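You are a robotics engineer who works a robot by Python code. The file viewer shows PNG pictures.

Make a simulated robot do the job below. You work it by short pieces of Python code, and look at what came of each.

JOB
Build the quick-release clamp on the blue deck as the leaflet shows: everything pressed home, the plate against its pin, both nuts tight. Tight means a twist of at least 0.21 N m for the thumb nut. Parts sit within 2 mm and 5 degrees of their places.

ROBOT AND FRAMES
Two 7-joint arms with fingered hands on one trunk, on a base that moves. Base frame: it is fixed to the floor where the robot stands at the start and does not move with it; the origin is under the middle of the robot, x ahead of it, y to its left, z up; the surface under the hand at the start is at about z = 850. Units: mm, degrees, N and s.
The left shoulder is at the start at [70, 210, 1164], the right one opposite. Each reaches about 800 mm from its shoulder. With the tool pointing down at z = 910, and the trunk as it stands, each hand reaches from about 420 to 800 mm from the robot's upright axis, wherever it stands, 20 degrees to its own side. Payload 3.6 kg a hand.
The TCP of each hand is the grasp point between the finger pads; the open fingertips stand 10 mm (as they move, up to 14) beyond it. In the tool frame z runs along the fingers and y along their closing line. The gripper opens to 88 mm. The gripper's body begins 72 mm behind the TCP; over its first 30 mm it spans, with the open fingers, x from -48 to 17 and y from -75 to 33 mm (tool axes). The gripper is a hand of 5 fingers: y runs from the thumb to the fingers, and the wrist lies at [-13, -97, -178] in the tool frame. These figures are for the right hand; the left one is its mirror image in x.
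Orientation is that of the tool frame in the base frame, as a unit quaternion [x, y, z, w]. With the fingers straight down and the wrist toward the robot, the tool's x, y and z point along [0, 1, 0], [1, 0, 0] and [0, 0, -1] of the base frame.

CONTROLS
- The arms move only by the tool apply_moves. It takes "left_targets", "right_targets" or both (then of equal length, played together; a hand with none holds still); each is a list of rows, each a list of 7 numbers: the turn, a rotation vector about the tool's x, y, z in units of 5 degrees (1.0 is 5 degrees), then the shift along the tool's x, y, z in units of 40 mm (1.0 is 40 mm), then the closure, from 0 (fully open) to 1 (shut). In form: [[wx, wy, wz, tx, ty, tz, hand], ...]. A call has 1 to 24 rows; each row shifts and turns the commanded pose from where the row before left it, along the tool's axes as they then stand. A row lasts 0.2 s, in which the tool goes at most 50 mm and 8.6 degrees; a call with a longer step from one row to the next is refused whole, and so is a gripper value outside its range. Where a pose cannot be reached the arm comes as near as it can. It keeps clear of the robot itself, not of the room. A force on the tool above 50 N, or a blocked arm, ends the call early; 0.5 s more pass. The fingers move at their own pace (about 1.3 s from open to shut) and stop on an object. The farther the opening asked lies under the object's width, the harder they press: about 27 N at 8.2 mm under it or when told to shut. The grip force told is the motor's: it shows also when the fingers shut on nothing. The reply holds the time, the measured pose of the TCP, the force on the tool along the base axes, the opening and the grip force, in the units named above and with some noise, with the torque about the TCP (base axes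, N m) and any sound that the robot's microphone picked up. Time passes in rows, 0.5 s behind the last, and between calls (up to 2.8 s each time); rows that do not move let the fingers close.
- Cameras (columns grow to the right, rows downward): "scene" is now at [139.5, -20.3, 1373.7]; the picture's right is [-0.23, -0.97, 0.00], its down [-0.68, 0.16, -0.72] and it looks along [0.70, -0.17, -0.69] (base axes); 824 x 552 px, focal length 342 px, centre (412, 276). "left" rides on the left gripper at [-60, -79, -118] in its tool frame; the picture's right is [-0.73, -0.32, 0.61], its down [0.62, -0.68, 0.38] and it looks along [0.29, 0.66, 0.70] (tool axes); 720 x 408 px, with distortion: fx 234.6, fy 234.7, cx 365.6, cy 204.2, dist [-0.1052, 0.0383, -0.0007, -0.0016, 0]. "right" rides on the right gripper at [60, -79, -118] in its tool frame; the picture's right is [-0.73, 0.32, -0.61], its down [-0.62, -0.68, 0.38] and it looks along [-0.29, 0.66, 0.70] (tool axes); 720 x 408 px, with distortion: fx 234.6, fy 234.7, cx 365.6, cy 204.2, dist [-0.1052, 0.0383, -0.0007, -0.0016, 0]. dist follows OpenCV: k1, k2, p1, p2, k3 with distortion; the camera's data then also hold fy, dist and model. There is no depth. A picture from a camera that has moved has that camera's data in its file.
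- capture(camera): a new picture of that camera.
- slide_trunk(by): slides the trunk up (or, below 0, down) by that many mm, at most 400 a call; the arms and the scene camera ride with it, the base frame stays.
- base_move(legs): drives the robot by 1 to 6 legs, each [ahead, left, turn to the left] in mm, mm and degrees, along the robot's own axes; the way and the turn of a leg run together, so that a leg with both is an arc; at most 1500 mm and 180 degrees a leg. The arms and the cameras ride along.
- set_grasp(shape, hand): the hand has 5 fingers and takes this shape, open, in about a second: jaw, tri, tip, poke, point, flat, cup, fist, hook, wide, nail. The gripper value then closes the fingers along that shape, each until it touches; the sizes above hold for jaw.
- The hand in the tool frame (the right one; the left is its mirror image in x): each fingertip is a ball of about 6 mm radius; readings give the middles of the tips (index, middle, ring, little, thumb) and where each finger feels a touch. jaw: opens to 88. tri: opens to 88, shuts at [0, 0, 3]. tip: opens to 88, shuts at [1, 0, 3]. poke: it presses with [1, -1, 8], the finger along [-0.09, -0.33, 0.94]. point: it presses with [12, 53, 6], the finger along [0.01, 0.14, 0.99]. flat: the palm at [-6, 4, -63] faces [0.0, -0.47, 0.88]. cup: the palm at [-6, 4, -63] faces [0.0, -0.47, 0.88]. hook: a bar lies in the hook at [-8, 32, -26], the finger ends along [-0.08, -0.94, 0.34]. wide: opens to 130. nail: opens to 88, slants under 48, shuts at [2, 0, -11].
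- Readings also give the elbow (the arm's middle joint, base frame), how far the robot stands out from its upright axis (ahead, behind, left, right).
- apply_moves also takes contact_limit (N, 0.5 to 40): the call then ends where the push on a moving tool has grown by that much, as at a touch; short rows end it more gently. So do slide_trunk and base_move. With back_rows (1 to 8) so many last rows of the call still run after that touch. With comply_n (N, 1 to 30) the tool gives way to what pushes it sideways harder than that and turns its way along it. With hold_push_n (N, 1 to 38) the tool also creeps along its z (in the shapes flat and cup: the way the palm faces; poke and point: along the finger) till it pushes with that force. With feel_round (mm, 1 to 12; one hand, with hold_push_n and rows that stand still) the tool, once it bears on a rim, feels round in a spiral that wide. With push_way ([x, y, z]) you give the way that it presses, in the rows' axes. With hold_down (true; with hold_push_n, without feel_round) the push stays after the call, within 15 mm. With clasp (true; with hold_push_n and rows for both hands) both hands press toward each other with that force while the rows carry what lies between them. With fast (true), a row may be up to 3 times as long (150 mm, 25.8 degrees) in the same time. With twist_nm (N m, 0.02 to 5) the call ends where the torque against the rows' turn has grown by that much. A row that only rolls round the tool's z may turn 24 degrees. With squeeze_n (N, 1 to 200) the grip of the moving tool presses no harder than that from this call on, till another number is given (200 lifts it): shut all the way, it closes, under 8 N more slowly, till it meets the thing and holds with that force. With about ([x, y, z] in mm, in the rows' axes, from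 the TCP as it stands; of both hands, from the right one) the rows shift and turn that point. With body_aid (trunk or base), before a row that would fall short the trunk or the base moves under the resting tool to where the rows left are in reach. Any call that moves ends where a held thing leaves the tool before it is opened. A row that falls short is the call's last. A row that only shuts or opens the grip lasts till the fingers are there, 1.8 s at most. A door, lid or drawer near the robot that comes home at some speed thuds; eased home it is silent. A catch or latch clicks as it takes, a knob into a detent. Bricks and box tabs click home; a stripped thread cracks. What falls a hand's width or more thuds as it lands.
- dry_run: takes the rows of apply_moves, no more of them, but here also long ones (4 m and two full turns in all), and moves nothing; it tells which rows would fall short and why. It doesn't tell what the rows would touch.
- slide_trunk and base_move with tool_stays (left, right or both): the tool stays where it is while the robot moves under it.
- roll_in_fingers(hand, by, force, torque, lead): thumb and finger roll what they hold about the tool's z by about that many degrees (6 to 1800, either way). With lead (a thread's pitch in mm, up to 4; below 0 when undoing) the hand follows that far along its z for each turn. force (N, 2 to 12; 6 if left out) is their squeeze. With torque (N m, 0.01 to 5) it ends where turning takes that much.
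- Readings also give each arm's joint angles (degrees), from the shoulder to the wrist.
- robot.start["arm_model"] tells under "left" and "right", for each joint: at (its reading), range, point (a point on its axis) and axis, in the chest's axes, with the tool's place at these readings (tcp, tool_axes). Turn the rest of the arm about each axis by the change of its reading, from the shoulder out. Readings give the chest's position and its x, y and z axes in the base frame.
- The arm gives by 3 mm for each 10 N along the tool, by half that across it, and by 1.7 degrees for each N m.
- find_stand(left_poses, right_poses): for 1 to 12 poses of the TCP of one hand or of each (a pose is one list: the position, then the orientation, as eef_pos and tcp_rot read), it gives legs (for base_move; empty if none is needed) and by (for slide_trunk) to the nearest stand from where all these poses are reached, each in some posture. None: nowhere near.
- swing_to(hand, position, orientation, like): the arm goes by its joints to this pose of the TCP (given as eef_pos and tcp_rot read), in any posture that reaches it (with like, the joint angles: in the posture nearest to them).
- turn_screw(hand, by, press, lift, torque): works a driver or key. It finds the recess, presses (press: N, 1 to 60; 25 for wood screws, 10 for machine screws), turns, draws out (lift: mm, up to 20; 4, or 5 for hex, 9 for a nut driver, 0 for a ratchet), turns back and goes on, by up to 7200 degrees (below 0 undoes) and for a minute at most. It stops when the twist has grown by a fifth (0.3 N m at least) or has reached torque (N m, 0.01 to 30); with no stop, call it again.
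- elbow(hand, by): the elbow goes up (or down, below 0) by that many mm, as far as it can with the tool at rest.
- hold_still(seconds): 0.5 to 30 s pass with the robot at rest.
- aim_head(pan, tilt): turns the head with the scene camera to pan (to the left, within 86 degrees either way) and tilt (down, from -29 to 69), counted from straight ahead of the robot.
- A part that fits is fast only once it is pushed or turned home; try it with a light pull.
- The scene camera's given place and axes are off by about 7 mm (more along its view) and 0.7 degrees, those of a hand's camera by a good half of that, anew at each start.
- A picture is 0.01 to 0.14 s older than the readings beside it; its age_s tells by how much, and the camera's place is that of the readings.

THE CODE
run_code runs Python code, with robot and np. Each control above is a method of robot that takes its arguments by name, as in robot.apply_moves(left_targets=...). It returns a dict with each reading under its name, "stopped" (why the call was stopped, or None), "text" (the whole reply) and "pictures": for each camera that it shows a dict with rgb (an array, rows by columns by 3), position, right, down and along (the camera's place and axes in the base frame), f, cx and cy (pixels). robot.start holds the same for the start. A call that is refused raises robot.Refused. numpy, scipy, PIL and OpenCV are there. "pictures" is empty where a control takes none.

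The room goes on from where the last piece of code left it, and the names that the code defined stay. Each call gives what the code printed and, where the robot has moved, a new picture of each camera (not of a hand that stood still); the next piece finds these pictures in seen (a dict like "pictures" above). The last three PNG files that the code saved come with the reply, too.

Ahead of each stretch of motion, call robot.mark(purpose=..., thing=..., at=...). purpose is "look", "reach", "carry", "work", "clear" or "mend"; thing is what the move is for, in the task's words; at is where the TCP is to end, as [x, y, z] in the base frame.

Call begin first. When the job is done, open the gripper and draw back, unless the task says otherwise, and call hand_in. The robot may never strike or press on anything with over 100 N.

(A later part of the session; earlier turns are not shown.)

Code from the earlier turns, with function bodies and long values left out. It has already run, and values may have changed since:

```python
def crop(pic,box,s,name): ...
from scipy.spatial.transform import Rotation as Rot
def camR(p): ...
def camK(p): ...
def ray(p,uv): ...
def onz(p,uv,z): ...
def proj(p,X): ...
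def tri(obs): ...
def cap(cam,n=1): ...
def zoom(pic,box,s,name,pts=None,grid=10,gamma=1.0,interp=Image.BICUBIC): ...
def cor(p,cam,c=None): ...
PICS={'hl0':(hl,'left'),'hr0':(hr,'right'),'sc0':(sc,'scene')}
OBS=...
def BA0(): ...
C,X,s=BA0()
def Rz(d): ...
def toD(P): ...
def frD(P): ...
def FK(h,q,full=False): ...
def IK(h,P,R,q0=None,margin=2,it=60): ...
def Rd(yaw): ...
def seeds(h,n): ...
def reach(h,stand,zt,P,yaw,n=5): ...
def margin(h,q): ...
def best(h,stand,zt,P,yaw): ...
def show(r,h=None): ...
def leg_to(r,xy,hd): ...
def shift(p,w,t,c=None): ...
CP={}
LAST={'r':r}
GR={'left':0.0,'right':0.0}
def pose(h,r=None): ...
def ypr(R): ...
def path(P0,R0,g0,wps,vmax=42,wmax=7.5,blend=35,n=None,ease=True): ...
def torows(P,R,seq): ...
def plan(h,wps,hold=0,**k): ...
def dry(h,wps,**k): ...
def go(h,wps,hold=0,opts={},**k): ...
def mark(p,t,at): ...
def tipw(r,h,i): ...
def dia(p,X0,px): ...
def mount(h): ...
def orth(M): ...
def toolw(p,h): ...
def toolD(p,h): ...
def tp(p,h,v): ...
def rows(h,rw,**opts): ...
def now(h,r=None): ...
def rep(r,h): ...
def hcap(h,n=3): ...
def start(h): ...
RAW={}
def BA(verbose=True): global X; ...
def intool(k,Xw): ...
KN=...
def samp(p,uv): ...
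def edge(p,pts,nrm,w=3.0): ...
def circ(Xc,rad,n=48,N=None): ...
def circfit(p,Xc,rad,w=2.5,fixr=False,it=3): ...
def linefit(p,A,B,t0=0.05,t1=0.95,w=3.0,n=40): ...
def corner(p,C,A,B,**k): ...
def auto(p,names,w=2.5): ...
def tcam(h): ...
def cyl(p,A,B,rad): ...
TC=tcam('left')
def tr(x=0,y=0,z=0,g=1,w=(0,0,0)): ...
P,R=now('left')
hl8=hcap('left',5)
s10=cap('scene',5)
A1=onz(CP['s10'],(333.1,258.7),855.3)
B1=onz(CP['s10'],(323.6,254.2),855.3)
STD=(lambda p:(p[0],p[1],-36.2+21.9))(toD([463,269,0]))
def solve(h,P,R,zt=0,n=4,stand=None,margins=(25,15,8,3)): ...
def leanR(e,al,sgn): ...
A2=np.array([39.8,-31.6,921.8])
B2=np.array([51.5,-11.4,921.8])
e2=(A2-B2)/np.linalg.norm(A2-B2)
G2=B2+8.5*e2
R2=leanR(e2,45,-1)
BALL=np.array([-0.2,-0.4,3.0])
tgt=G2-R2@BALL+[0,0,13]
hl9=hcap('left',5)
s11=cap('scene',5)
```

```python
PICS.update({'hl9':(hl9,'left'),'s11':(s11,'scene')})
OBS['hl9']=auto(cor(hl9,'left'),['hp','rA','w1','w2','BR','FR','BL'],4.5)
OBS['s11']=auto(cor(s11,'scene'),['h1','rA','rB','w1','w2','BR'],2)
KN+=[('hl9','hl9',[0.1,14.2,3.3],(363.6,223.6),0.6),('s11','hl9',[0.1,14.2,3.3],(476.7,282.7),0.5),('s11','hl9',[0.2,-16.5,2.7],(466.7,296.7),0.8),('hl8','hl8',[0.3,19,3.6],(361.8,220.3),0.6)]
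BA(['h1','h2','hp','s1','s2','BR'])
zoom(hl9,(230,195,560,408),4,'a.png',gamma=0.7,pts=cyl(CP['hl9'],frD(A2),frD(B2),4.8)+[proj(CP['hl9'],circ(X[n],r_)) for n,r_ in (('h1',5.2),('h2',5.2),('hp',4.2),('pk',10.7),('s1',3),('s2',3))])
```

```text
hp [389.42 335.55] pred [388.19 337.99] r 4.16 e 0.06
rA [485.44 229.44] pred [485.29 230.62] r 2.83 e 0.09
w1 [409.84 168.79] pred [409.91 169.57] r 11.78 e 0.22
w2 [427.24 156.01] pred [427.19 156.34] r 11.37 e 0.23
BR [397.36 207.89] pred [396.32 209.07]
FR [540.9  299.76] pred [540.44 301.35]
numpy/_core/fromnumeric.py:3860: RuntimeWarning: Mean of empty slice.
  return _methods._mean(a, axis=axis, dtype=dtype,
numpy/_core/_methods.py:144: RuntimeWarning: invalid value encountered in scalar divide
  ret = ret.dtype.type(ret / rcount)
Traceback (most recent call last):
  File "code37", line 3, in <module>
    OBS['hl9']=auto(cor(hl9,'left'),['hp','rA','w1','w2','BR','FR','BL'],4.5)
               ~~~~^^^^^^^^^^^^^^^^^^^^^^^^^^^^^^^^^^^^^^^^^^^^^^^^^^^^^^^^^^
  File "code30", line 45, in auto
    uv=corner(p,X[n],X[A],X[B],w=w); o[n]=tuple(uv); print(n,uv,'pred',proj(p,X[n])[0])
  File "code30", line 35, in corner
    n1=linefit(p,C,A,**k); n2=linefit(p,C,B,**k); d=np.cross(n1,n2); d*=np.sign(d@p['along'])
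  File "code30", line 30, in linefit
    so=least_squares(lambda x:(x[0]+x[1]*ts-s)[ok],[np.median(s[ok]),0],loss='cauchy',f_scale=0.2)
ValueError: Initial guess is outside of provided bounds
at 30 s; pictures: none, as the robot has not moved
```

```python
OBS['hl9']=auto(cor(hl9,'left'),['hp','rA','w1','w2','BR','FR'],4.5)
OBS['s11']=auto(cor(s11,'scene'),['h1','rA','rB','w1','w2','BR'],2)
KN+=[('hl9','hl9',[0.1,14.2,3.3],(363.6,223.6),0.6),('s11','hl9',[0.1,14.2,3.3],(476.7,282.7),0.5),('s11','hl9',[0.2,-16.5,2.7],(466.7,296.7),0.8),('hl8','hl8',[0.3,19,3.6],(361.8,220.3),0.6)]
BA(['h1','h2','hp','s1','s2','BR'])
zoom(hl9,(230,195,560,408),4,'a.png',gamma=0.7,pts=cyl(CP['hl9'],frD(A2),frD(B2),4.8)+[proj(CP['hl9'],circ(X[n],r_)) for n,r_ in (('h1',5.2),('h2',5.2),('hp',4.2),('pk',10.7),('s1',3),('s2',3))]+list(proj(CP['hl9'],[X['BL']])))
```

```text
hp [389.42 335.55] pred [388.19 337.99] r 4.16 e 0.06
rA [485.44 229.44] pred [485.29 230.62] r 2.83 e 0.09
w1 [409.84 168.79] pred [409.91 169.57] r 11.78 e 0.22
w2 [427.24 156.01] pred [427.19 156.34] r 11.37 e 0.23
BR [397.36 207.89] pred [396.32 209.07]
FR [540.9  299.76] pred [540.44 301.35]
h1 [452.36 298.4 ] pred [452.34 298.4 ] r 4.60 e 0.09
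rA [563.28 351.2 ] pred [563.17 351.13] r 3.00 e 0.09
rB [577.39 387.37] pred [577.3  387.34] r 3.05 e 0.08
w1 [564.27 288.05] pred [564.3  288.05] r 11.26 e 0.10
w2 [592.94 289.6 ] pred [593.  289.5] r 11.49 e 0.10
BR [503.4 291.4] pred [503.38 291.25]
{'scene': array([-0.72, -0.42, -0.53, -2.79,  1.99, -4.41]), 'left': array([-0.45,  0.05, -0.32,  1.32,  4.95, -1.04]), 'right': array([-0.23,  0.26, -0.25,  2.51,  1.02, -8.27])} stand [-0.18  0.19 -0.03] rms 0.5111806136726829
known [(0.7, -0.3), (-0.7, -0.1), (0.4, 0.3), (-0.1, -0.3), (-0.5, -0.2), (-0.6, -0.2), (-0.2, 0.3), (0.2, -0.3), (0.4, -0.2), (-0.0, 1.1), (-0.2, -0.4), (-0.2, 1.1), (-0.2, 0.8), (0.3, -0.7), (-0.5, -0.3)]
last pic shifts {'hl8': array([ 0.06,  0.1 , -0.11]), 's10': array([-0.05,  0.07,  0.15]), 'hl9': array([-0.17,  0.73, -0.19]), 's11': array([ 0.02,  0.05, -0.05])}
BR [ 60.08 -72.4  917.11] [0.66 0.56 0.83]
h1 [ 39.11  11.2  917.35] [0.65 0.45 0.83]
h2 [ 39.44 -32.77 917.32] [0.65 0.52 0.84]
hp [  2.98  14.01 917.42] [0.62 0.47 0.82]
s1 [-42.68  18.41 937.74] [0.78 0.54 0.94]
s2 [-42.21 -41.64 937.87] [0.66 0.53 0.93]
at 30 s; pictures: a.png
```

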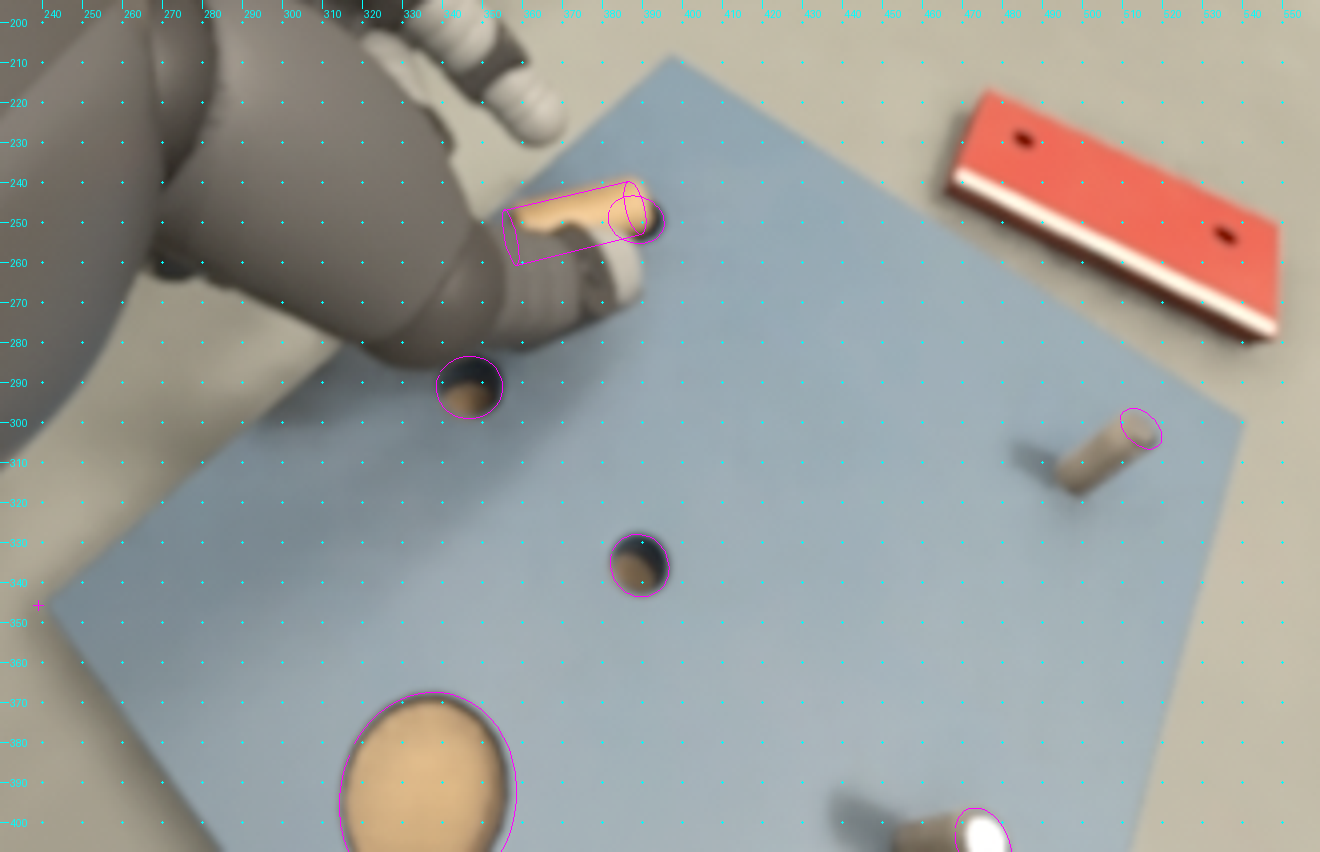

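```python
A2=np.array([39.5,-32.3,922.3]); B2=np.array([51.2,-12.1,922.3]); G2=B2+8.5*e2
P,R=toolD(RAW['hl9'],'left'); print(P)
tgt=G2-R2@np.array([-0.2,-0.2,3.0])
mark('mend','dowel',tgt)
seq=[(tgt+[0,0,z],R2,0.78) for z in (7.5,4,2.5,1.3,0.3,-0.7,-1.5)]
r=rows('left',torows(P,R,seq),contact_limit=2)
h=hcap('left')
zoom(h,(330,200,420,290),9,'a.png',gamma=0.7)
```

```text
[ 48.96 -17.03 935.77]
[left] t=32.2 P [ 48.44 -18.45 927.14] ypr [-30.24   0.09 -45.06] (± [ 0.03 -2.03  0.36] ) F [-0.15  0.37  0.4 ] T [-0.01  0.04 -0.03] gap 19.8 gf 0.0 q [  83   54 -105  117   58  -19   81] tips [0.1, 14.2, 3.3] [0.2, -16.5, 2.7]
STOPPED: stopped in row 6 (left hand): the force on the tool changed by as much as was asked; the commanded pose now lies on the row's line, as far along as the tool got
   left_touch : [None, None, None, None, [3.4, -17.1, 9.6]]
   left joints allow a turn about the tool's z of : [120.0, -150.0]
at 32 s; pictures: scene, left, a.png
```

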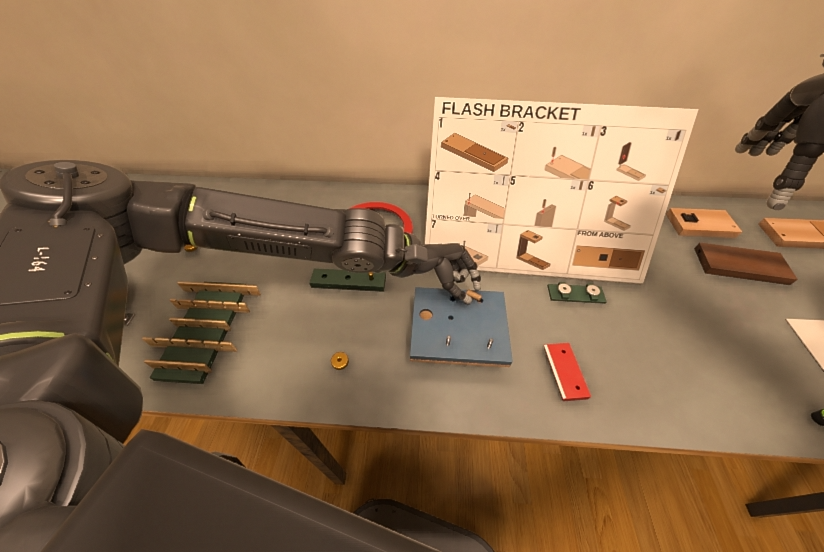

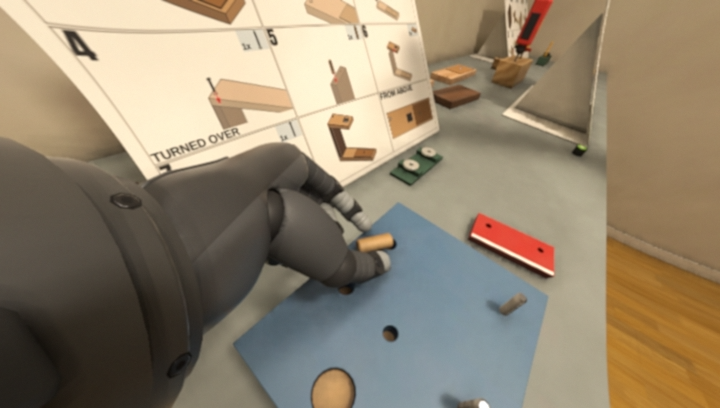

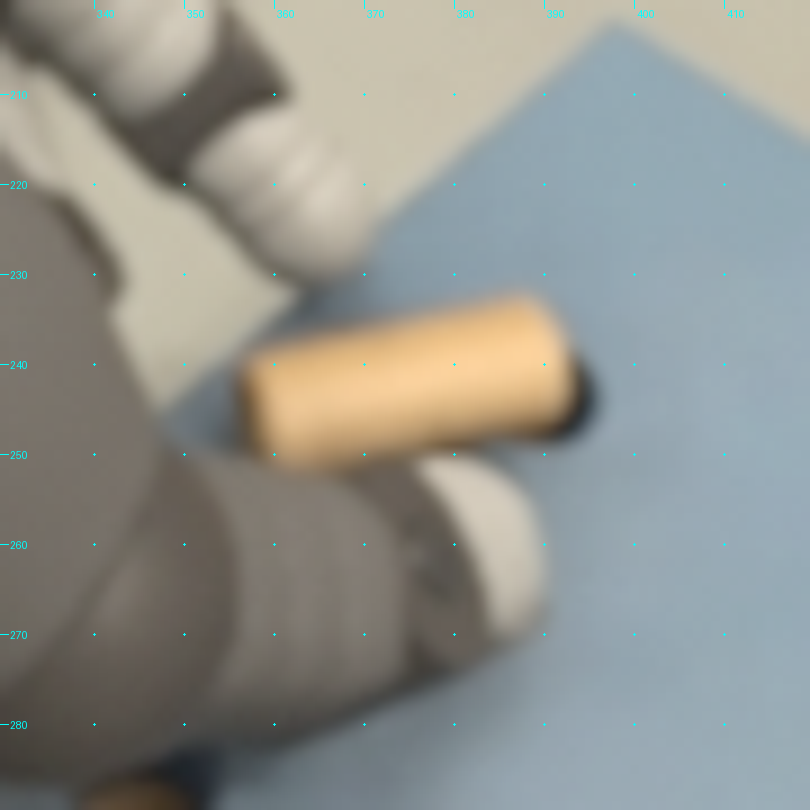

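```python
r=rows('left',[tr(0.5,0,0.5,g=0.82),tr(g=1)],squeeze_n=5)
h=hcap('left'); s=cap('scene',3)
zoom(h,(330,200,420,290),9,'a.png',gamma=0.7)
zoom(s,(440,265,495,315),14,'b.png',gamma=0.7)
```

```text
[left] t=33.5 P [ 48.49 -18.25 926.7 ] ypr [-30.25   0.14 -45.15] (± [ 0.27 -0.28  0.5 ] ) F [-0.35  0.07  0.9 ] T [ 0.01  0.03 -0.03] gap 12.2 gf 3.2 q [  83   54 -105  117   57  -19   81] tips [-0.9, 10.0, 2.0] [-1.2, -9.9, 1.6]
   left_touch : [[0.6, 5.1, 3.6], None, None, None, [1.4, -7.8, 6.4]]
   left joints allow a turn about the tool's z of : [120.0, -150.0]
at 33 s; pictures: scene, left, a.png, b.png
```

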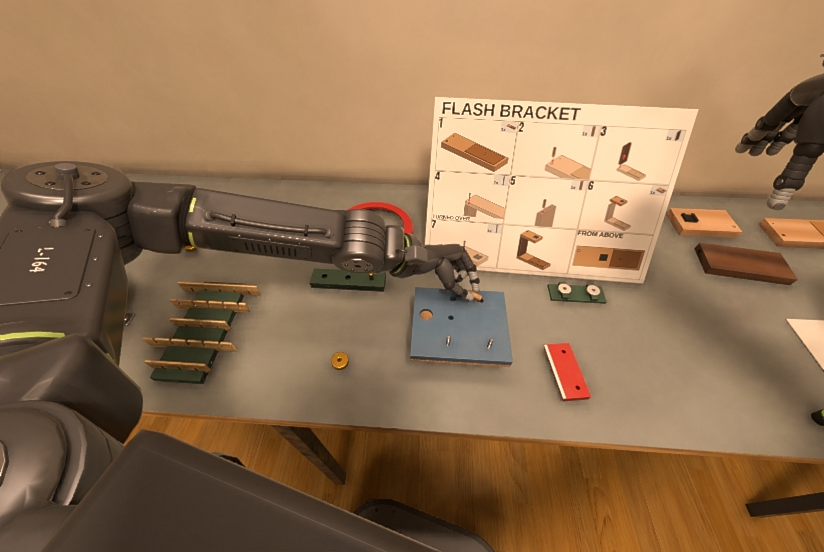

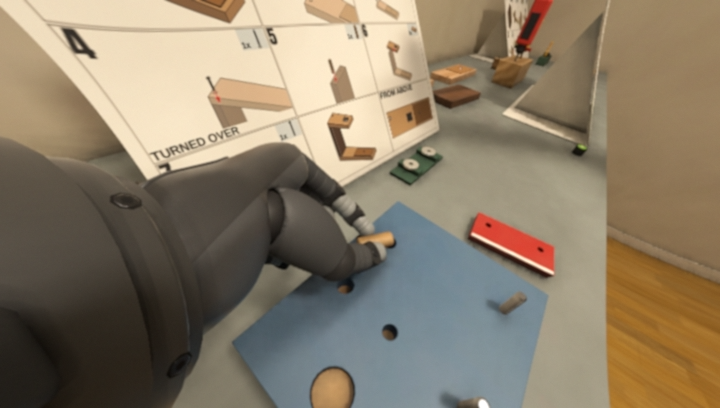

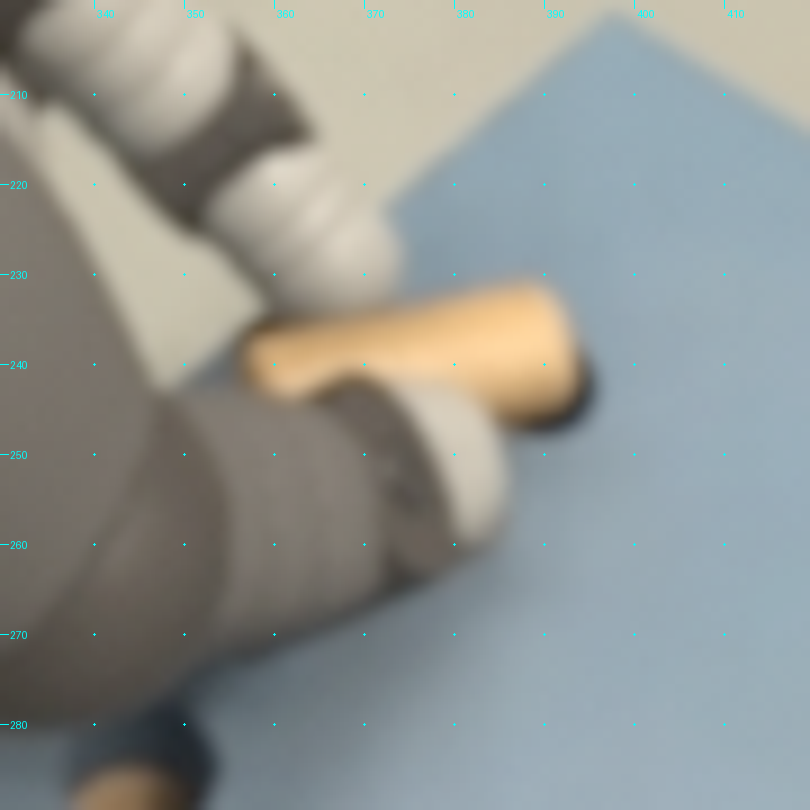

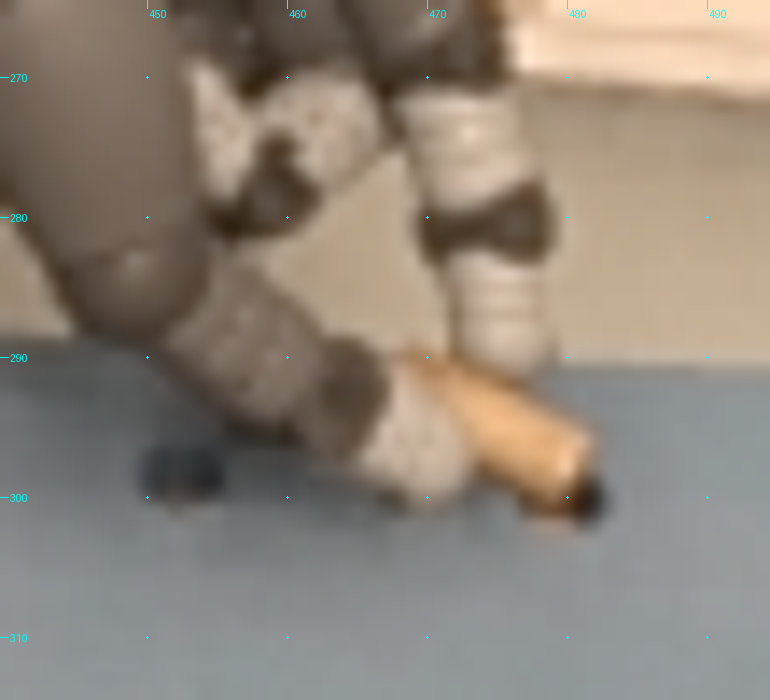

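```python
k=0.7071
r=rows('left',[tr(-1.0*k,0,-1.0*k),tr(-1.2*k,0,-1.2*k),tr(-1.3*k,0,-1.3*k),tr()])
hl10=hcap('left'); s=cap('scene',3)
zoom(hl10,(330,200,420,290),9,'a.png',gamma=0.7)
```

```text
[left] t=34.9 P [ 48.94 -19.13 930.71] ypr [-30.22   0.11 -45.11] (± [0.01 0.14 1.09] ) F [0.2  0.84 3.  ] T [-0.02  0.   -0.01] gap 6.2 gf 3.0 q [  83   54 -105  118   58  -19   81] tips [-0.5, 6.7, 2.3] [-0.6, -8.0, 2.0]
   left_touch : [[0.1, 3.0, 5.6], None, None, None, [1.4, -3.9, 4.0]]
   left joints allow a turn about the tool's z of : [120.0, -150.0]
at 35 s; pictures: scene, left, a.png
```

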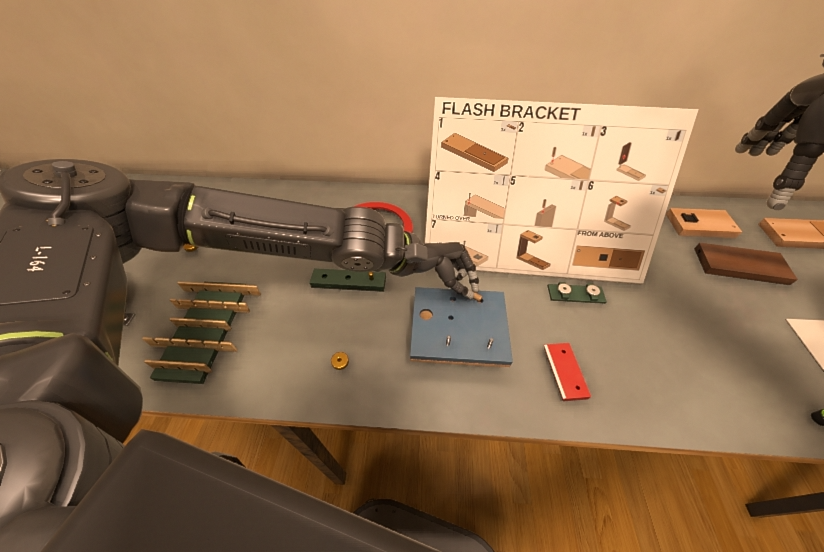

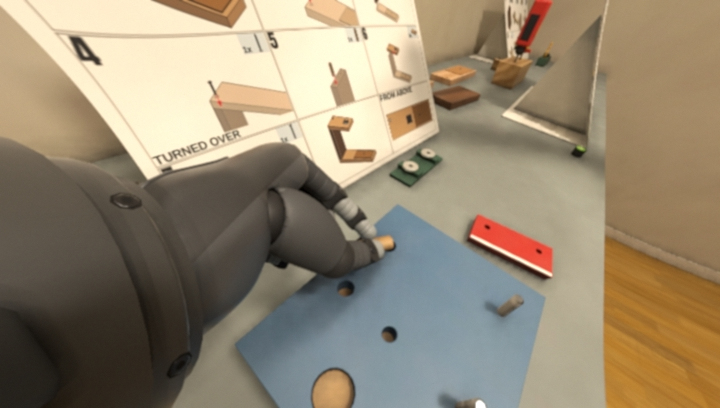

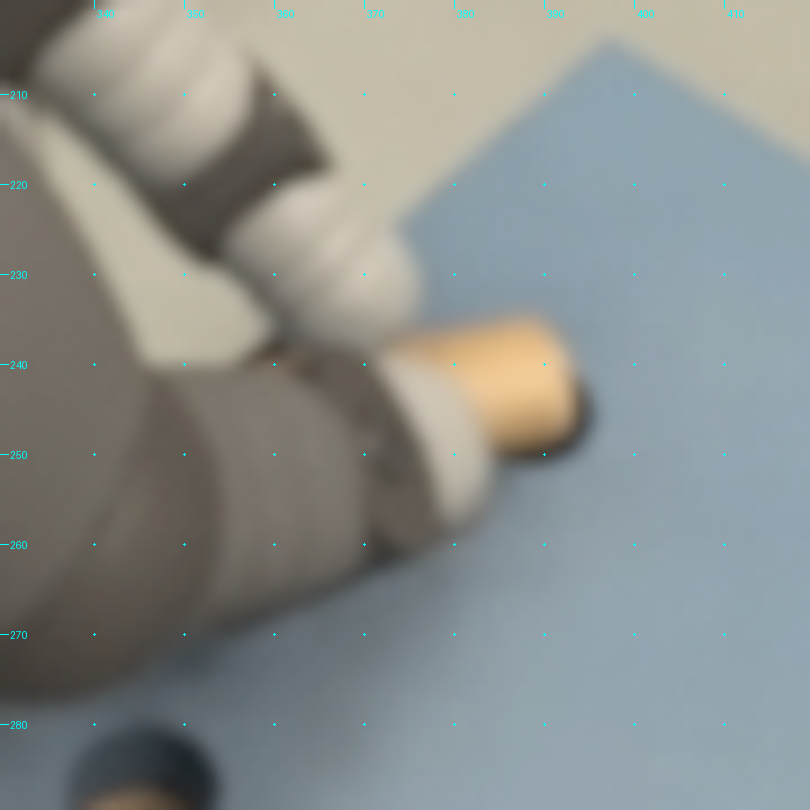

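```python
P,R=now('left'); mark('mend','dowel',P+[0,0,18])
r=rows('left',[tr(g=0.82),tr(-6*k,0,-6*k,g=0.78),tr(-8*k,0,-8*k,g=0.7),tr(-4*k,0,-4*k,g=0.6)])
r=rep(robot.set_grasp(shape='nail',hand='left'),'left'); GR['left']=0
r=rows('left',[tr(g=0.76)]); print(r['left_fingertips'])
h=hcap('left'); s=cap('scene',3)
zoom(h,(290,170,430,300),7,'a.png',gamma=0.7)
zoom(s,(425,245,495,315),13,'b.png',gamma=0.7)
```

```text
[left] t=37.1 P [ 47.4  -19.17 947.53] ypr [-30.28  -0.28 -44.89] (± [-0.18 -0.09  0.57] ) F [-0.19 -0.07 -0.2 ] T [ 0.01  0.02 -0.01] gap 36.1 gf 0.0 q [  86   54 -105  119   60  -21   80] tips [-0.8, 23.2, 2.5] [0.3, -23.9, 2.3]
   left joints allow a turn about the tool's z of : [10.0, -150.0]
[left] t=38.0 P [ 48.52 -19.35 947.22] ypr [-30.25  -0.21 -44.92] (± [0.05 0.74 0.68] ) F [-0.13  0.59 -0.7 ] T [-0.02  0.01  0.02] gap 75.6 gf 0.0 q [  86   54 -105  119   60  -21   80] tips [-0.2, 49.7, 2.3] [0.3, -50.0, 0.9]
[left] t=41.5 P [ 48.49 -19.41 947.27] ypr [-30.25  -0.21 -44.92] (± [-0.01  0.77  0.63] ) F [-0.33  0.3  -0.3 ] T [ 0.04 -0.01  0.01] gap 21.1 gf 0.1 q [  86   54 -105  119   60  -21   80] tips [-2.0, 16.2, -10.5] [-1.2, -16.9, -12.4]
   left_mean force : [-0.02, -0.08, -0.03]
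   right_mean force : [0.09, 0.09, 0.06]
   left joints allow a turn about the tool's z of : [10.0, -150.0]
[[-2.0, 16.2, -10.5], [8.3, -3.7, -40.1], [20.9, -5.6, -45.7], [31.3, -7.3, -52.0], [-1.2, -16.9, -12.4]]
at 41 s; pictures: scene, left, a.png, b.png
```

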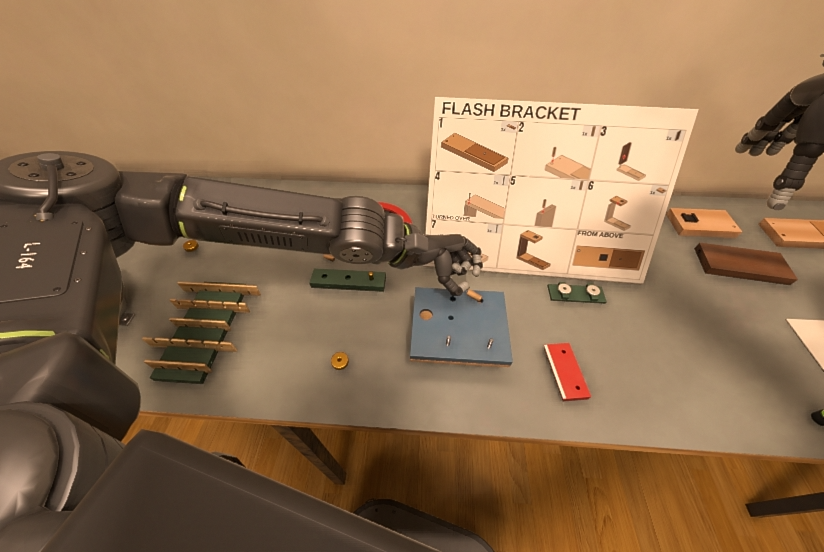

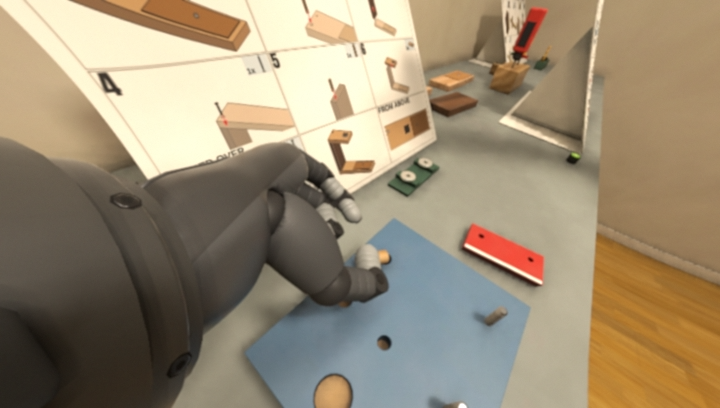

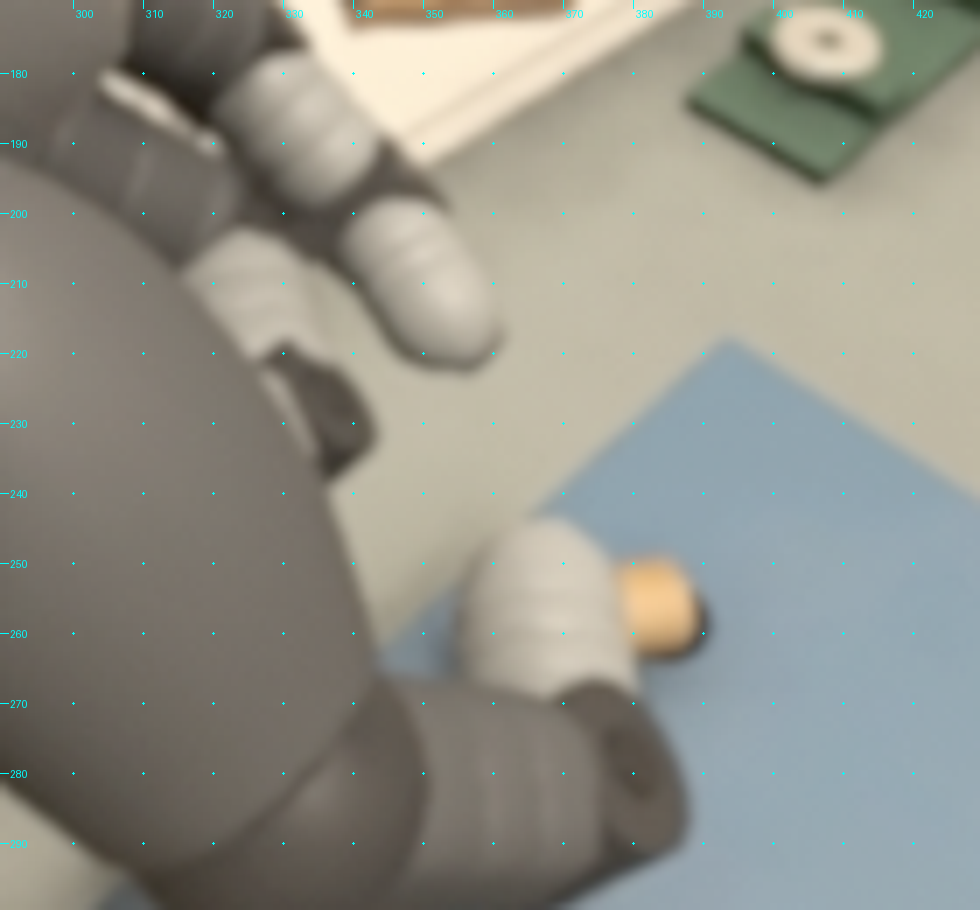

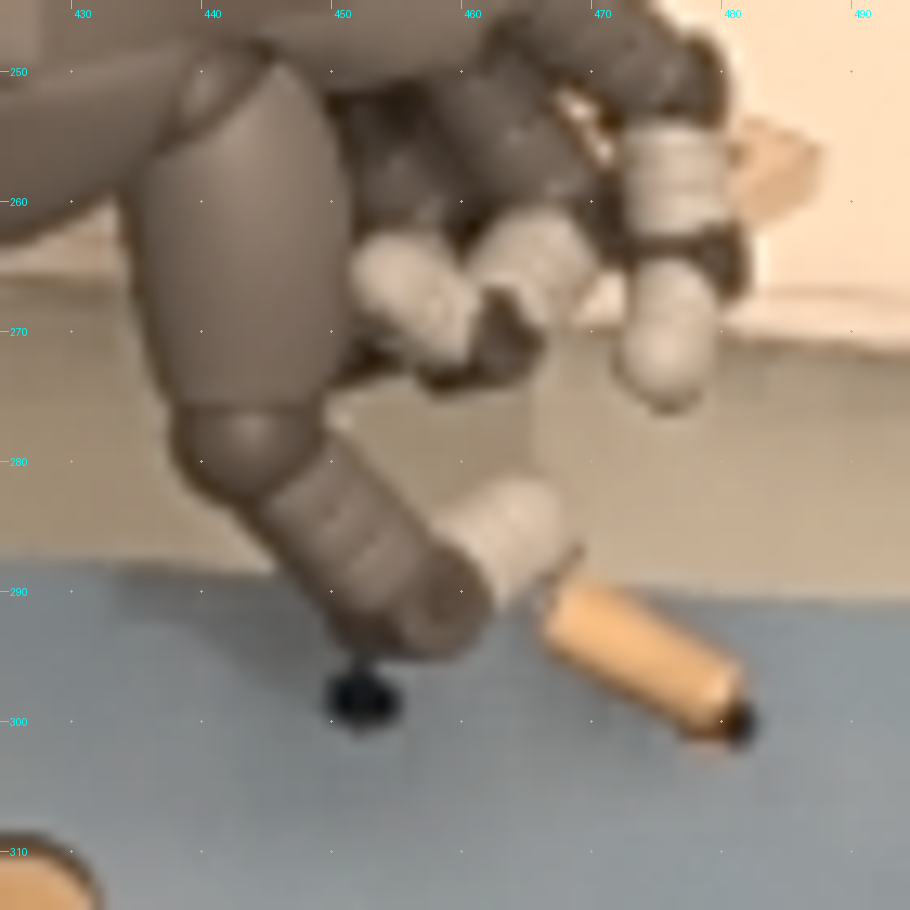

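```python
NB=np.array([-1.7,-0.3,-11.5])
G2=B2+8.7*e2; R=Rd(-30.1)
tgt=G2-R@NB; tgt[2]=927
mark('mend','dowel',tgt)
r=go('left',[(tgt+[-4,-6,10],Rot.from_matrix(R).as_matrix()@Rot.from_euler('y',-12,degrees=True).as_matrix() if False else leanR(e2,14,-1),0.77),(tgt,R,0.77)],hold=1)
print(r['left_fingertips'])
hl11=hcap('left',4); s=cap('scene',3)
PICS['hl11']=(hl11,'left'); OBS['hl11']=auto(cor(hl11,'left'),['rA','rB','w1','w2','BR','FR','hp'],4)
BA([])
zoom(hl11,(320,190,430,300),9,'a.png',gamma=0.7,pts=cyl(CP['hl11'],frD(A2),frD(B2),4.8)+list(proj(TC,hl11['tips'][[0,4]])))
zoom(s,(445,265,505,315),13,'b.png',gamma=0.7,pts=cyl(cor(s,'scene'),frD(A2),frD(B2),4.8))
```

```text
[left] t=43.5 P [ 47.55 -17.53 927.95] ypr [-29.99  -0.08   0.12] (± [ 0.19 -0.34  0.85] ) F [ 0.33 -0.3   0.4 ] T [-0.01  0.01  0.03] gap 21.2 gf 0.1 q [  96   34 -108  123   47  -68   86] tips [-2.0, 16.2, -10.5] [-1.2, -16.9, -12.4]
   left joints allow a turn about the tool's z of : [50.0, -120.0]
[[-2.0, 16.2, -10.5], [8.3, -3.7, -40.1], [20.9, -5.6, -45.7], [31.3, -7.3, -52.0], [-1.2, -16.9, -12.4]]
rA [565.06 110.33] pred [564.23 110.77] r 3.10 e 0.09
rB [721.28  88.56] pred [722.93  88.57] r 2.63 e 0.17
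w1 [437.13  87.19] pred [436.87  87.36] r 11.45 e 0.15
w2 [455.21  52.06] pred [454.9   52.39] r 11.47 e 0.17
BR [400.64 170.29] pred [400.   170.59]
FR [638.46 227.66] pred [634.39 227.78]
hp [404.28 325.76] pred [403.51 325.69] r 4.17 e 0.08
{'scene': array([-0.7 , -0.42, -0.53, -2.76,  2.17, -4.56]), 'left': array([-0.44,  0.06, -0.32,  1.29,  4.96, -1.22]), 'right': array([-0.2 ,  0.27, -0.26,  2.44,  1.22, -8.36])} stand [-0.2   0.25 -0.03] rms 0.5596006152842806
hl11 {'rB': array([1. , 0.1]), 'FR': array([-0.9, -0.2])}
known [(0.7, -0.3), (-0.7, -0.1), (0.4, 0.3), (-0.0, -0.3), (-0.5, -0.2), (-0.6, -0.2), (-0.2, 0.3), (0.2, -0.3), (0.4, -0.2), (-0.0, 1.1), (-0.2, -0.4), (-0.2, 1.1), (-0.2, 0.8), (0.4, -0.8), (-0.5, -0.3)]
last pic shifts {'s10': array([-0.04,  0.07,  0.13]), 'hl9': array([-0.29,  0.67, -0.02]), 's11': array([ 0.03,  0.04, -0.08]), 'hl11': array([0.84, 0.56, 0.11])}
at 43 s; pictures: scene, left, a.png, b.png
```

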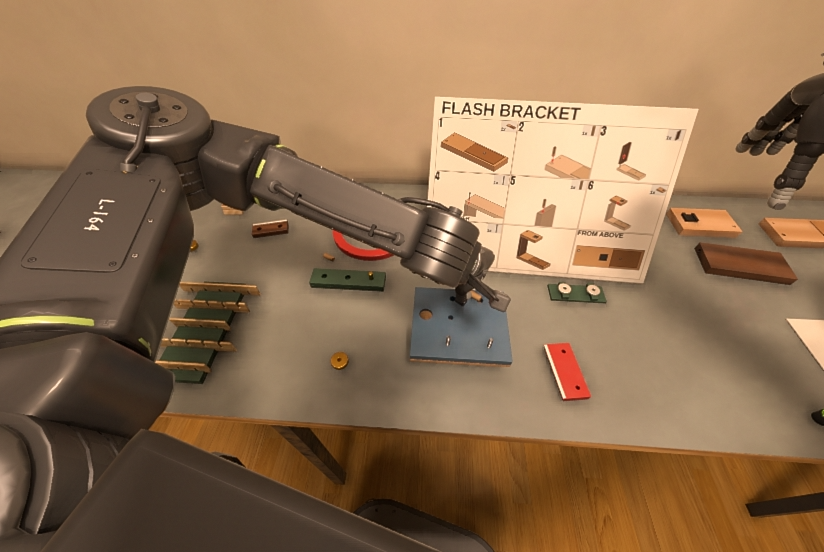

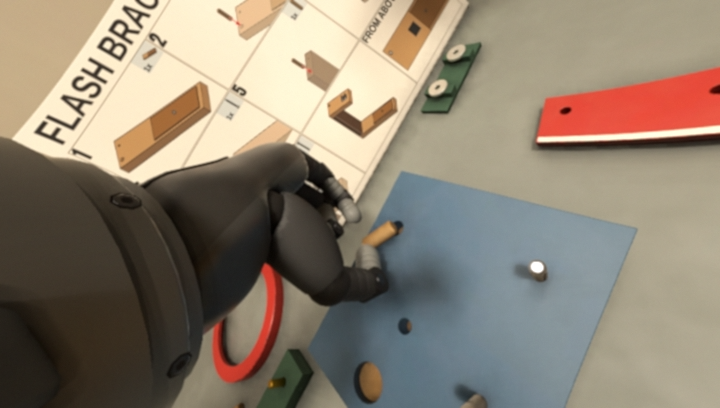

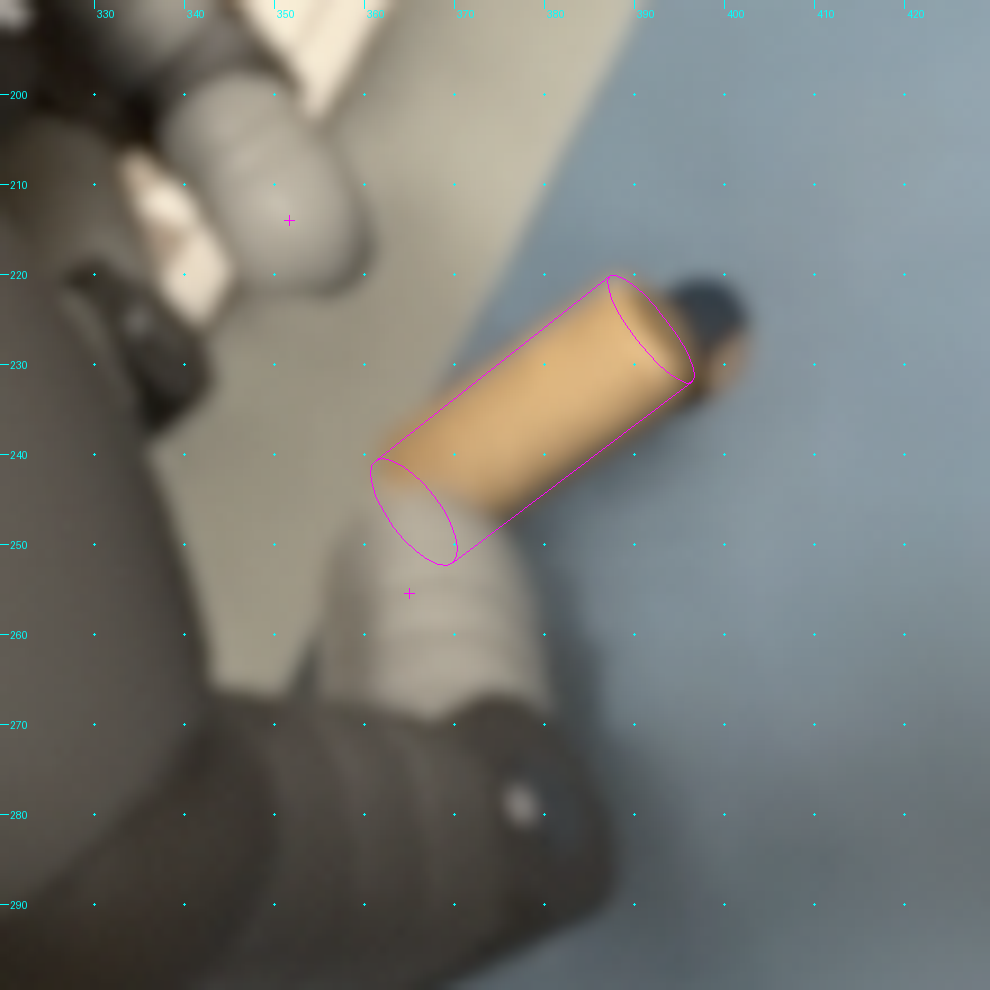

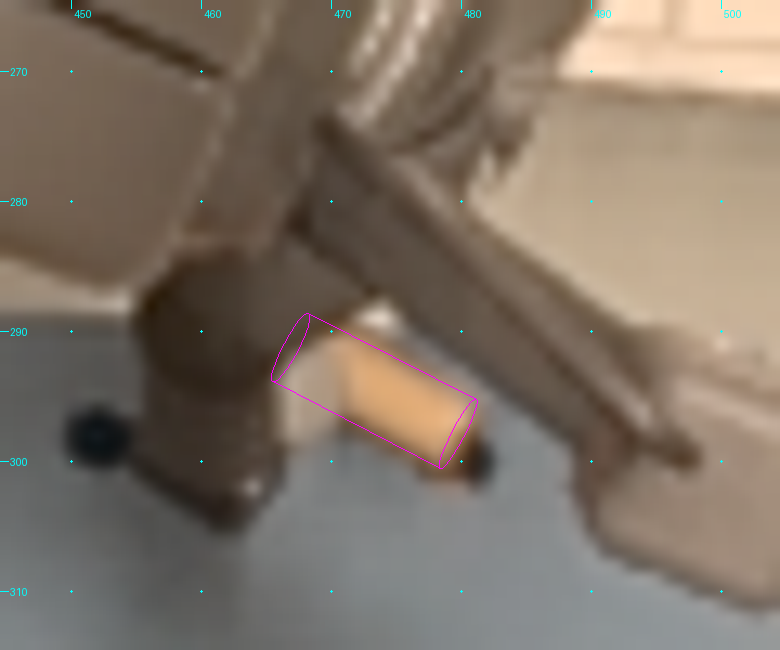

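```python
P,R=toolD(RAW['hl11'],'left'); Rn=Rd(-32)
tgt=np.array([48.45,-18.7,915])
mark('mend','dowel',[48.45,-18.7,912])
rw=torows(P,R,[(tgt+[0,0,8],Rn,0.77),(tgt+[0,0,3],Rn,0.77),(tgt,Rn,0.77)])
r=rows('left',rw,contact_limit=3)
r=rows('left',[tr(g=0.77)]*3,hold_push_n=3)
print(r['left_fingertips'])
h=hcap('left')
zoom(h,(320,190,430,300),8,'a.png',gamma=0.7)
```

```text
[left] t=44.9 P [ 48.69 -19.05 914.2 ] ypr [-31.73   0.03   0.19] (± [-0.41 -0.43  0.3 ] ) F [-0.15 -0.17  0.1 ] T [-0.03 -0.01  0.  ] gap 21.2 gf 0.1 q [  96   34 -110  123   46  -65   86] tips [-2.0, 16.2, -10.5] [-1.2, -16.9, -12.4]
   left joints allow a turn about the tool's z of : [40.0, -120.0]
[left] t=45.8 P [ 48.53 -18.12 912.15] ypr [-31.69  -0.06   0.21] (± [-0.25 -0.28  1.05] ) F [ 0.37 -0.39  1.8 ] T [-0.03 -0.03  0.03] gap 21.8 gf 0.1 q [  96   34 -110  122   45  -65   86] tips [-2.0, 16.2, -10.5] [-1.2, -16.9, -12.4]
   left_mean force : [0.17, -0.09, 0.68]
   left_touch : [[-4.7, 13.5, -4.9], None, None, None, None]
   right_mean force : [0.01, 0.03, -0.07]
   left joints allow a turn about the tool's z of : [40.0, -120.0]
[[-2.0, 16.2, -10.5], [8.3, -3.7, -40.1], [20.9, -5.6, -45.7], [31.3, -7.3, -52.0], [-1.2, -16.9, -12.4]]
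at 46 s; pictures: scene, left, a.png
```

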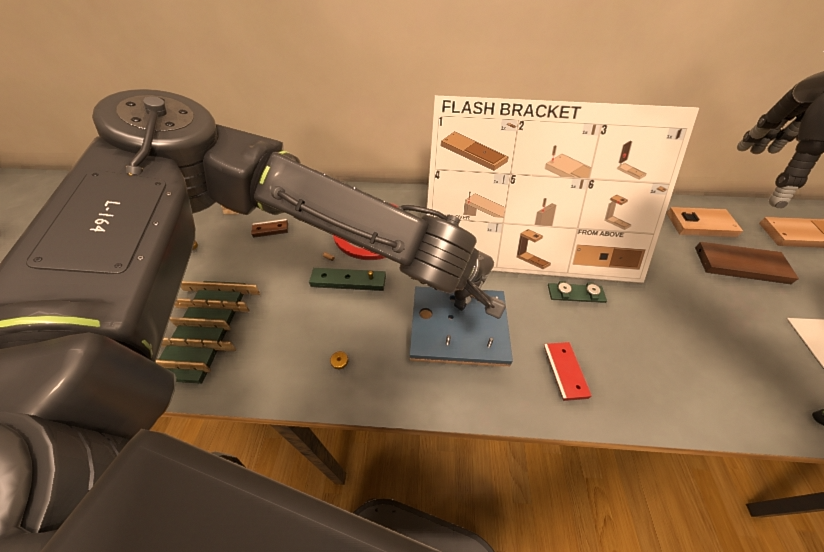

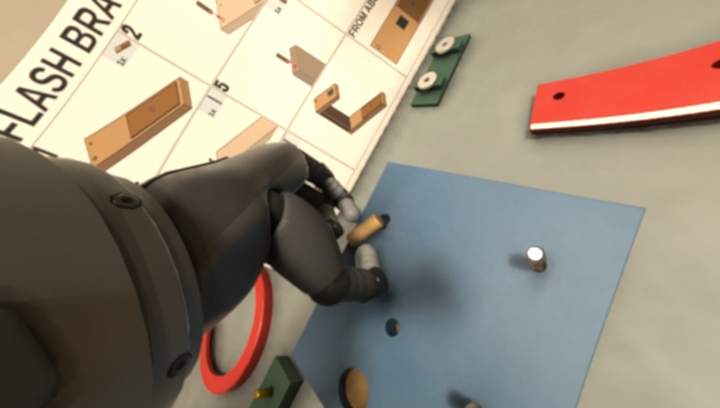

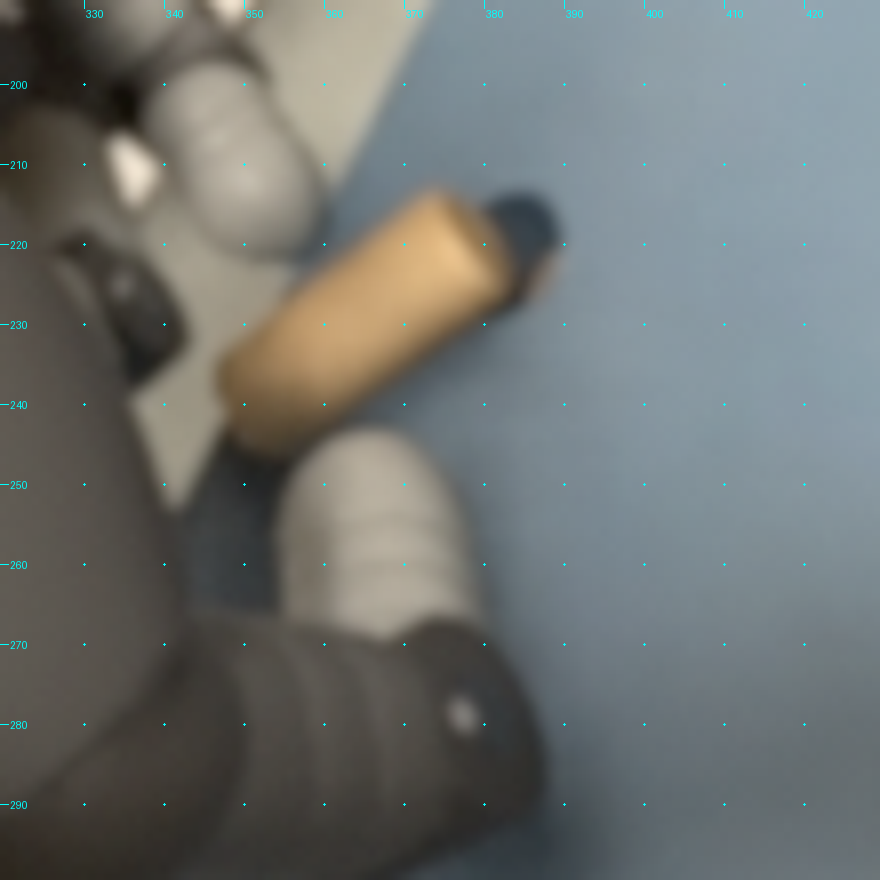

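```python
r=rows('left',[tr(g=1),tr(g=1)],hold_push_n=3,squeeze_n=5)
h=hcap('left')
zoom(h,(320,190,430,300),8,'a.png',gamma=0.7)
mark('mend','dowel',[48.4,-18.7,917])
r=rows('left',[tr(z=-2),tr(z=-3),tr()])
hl12=hcap('left')
zoom(hl12,(320,190,430,300),8,'b.png',gamma=0.7)
```

```text
[left] t=47.0 P [ 48.58 -17.84 911.65] ypr [-31.67  -0.02   0.15] (± [-0.28 -0.34  1.05] ) F [1.48 0.6  2.5 ] T [-0.02  0.02  0.01] gap 7.7 gf 5.3 q [  95   34 -110  122   45  -65   86] tips [-3.5, 8.1, -10.2] [-1.9, -11.2, -12.2]
   left_mean force : [0.74, -0.79, 3.61]
   left_touch : [[-3.7, 6.0, -8.3], None, None, None, [-2.1, -7.3, -10.2]]
   right_mean force : [0.15, -0.24, -0.03]
   left joints allow a turn about the tool's z of : [40.0, -120.0]
[left] t=48.0 P [ 47.86 -18.82 917.21] ypr [-31.69  -0.03   0.19] (± [-0.51 -0.49 -0.01] ) F [ 0.45 -0.04  0.4 ] T [ 0.01 -0.03  0.  ] gap 5.7 gf 5.3 q [  96   34 -110  123   46  -65   85] tips [-3.2, 6.6, -10.5] [-1.9, -11.2, -12.2]
   left_touch : [[-2.8, 3.5, -9.6], None, None, None, [-2.4, -6.4, -10.5]]
   left joints allow a turn about the tool's z of : [40.0, -120.0]
at 48 s; pictures: scene, left, a.png, b.png
```

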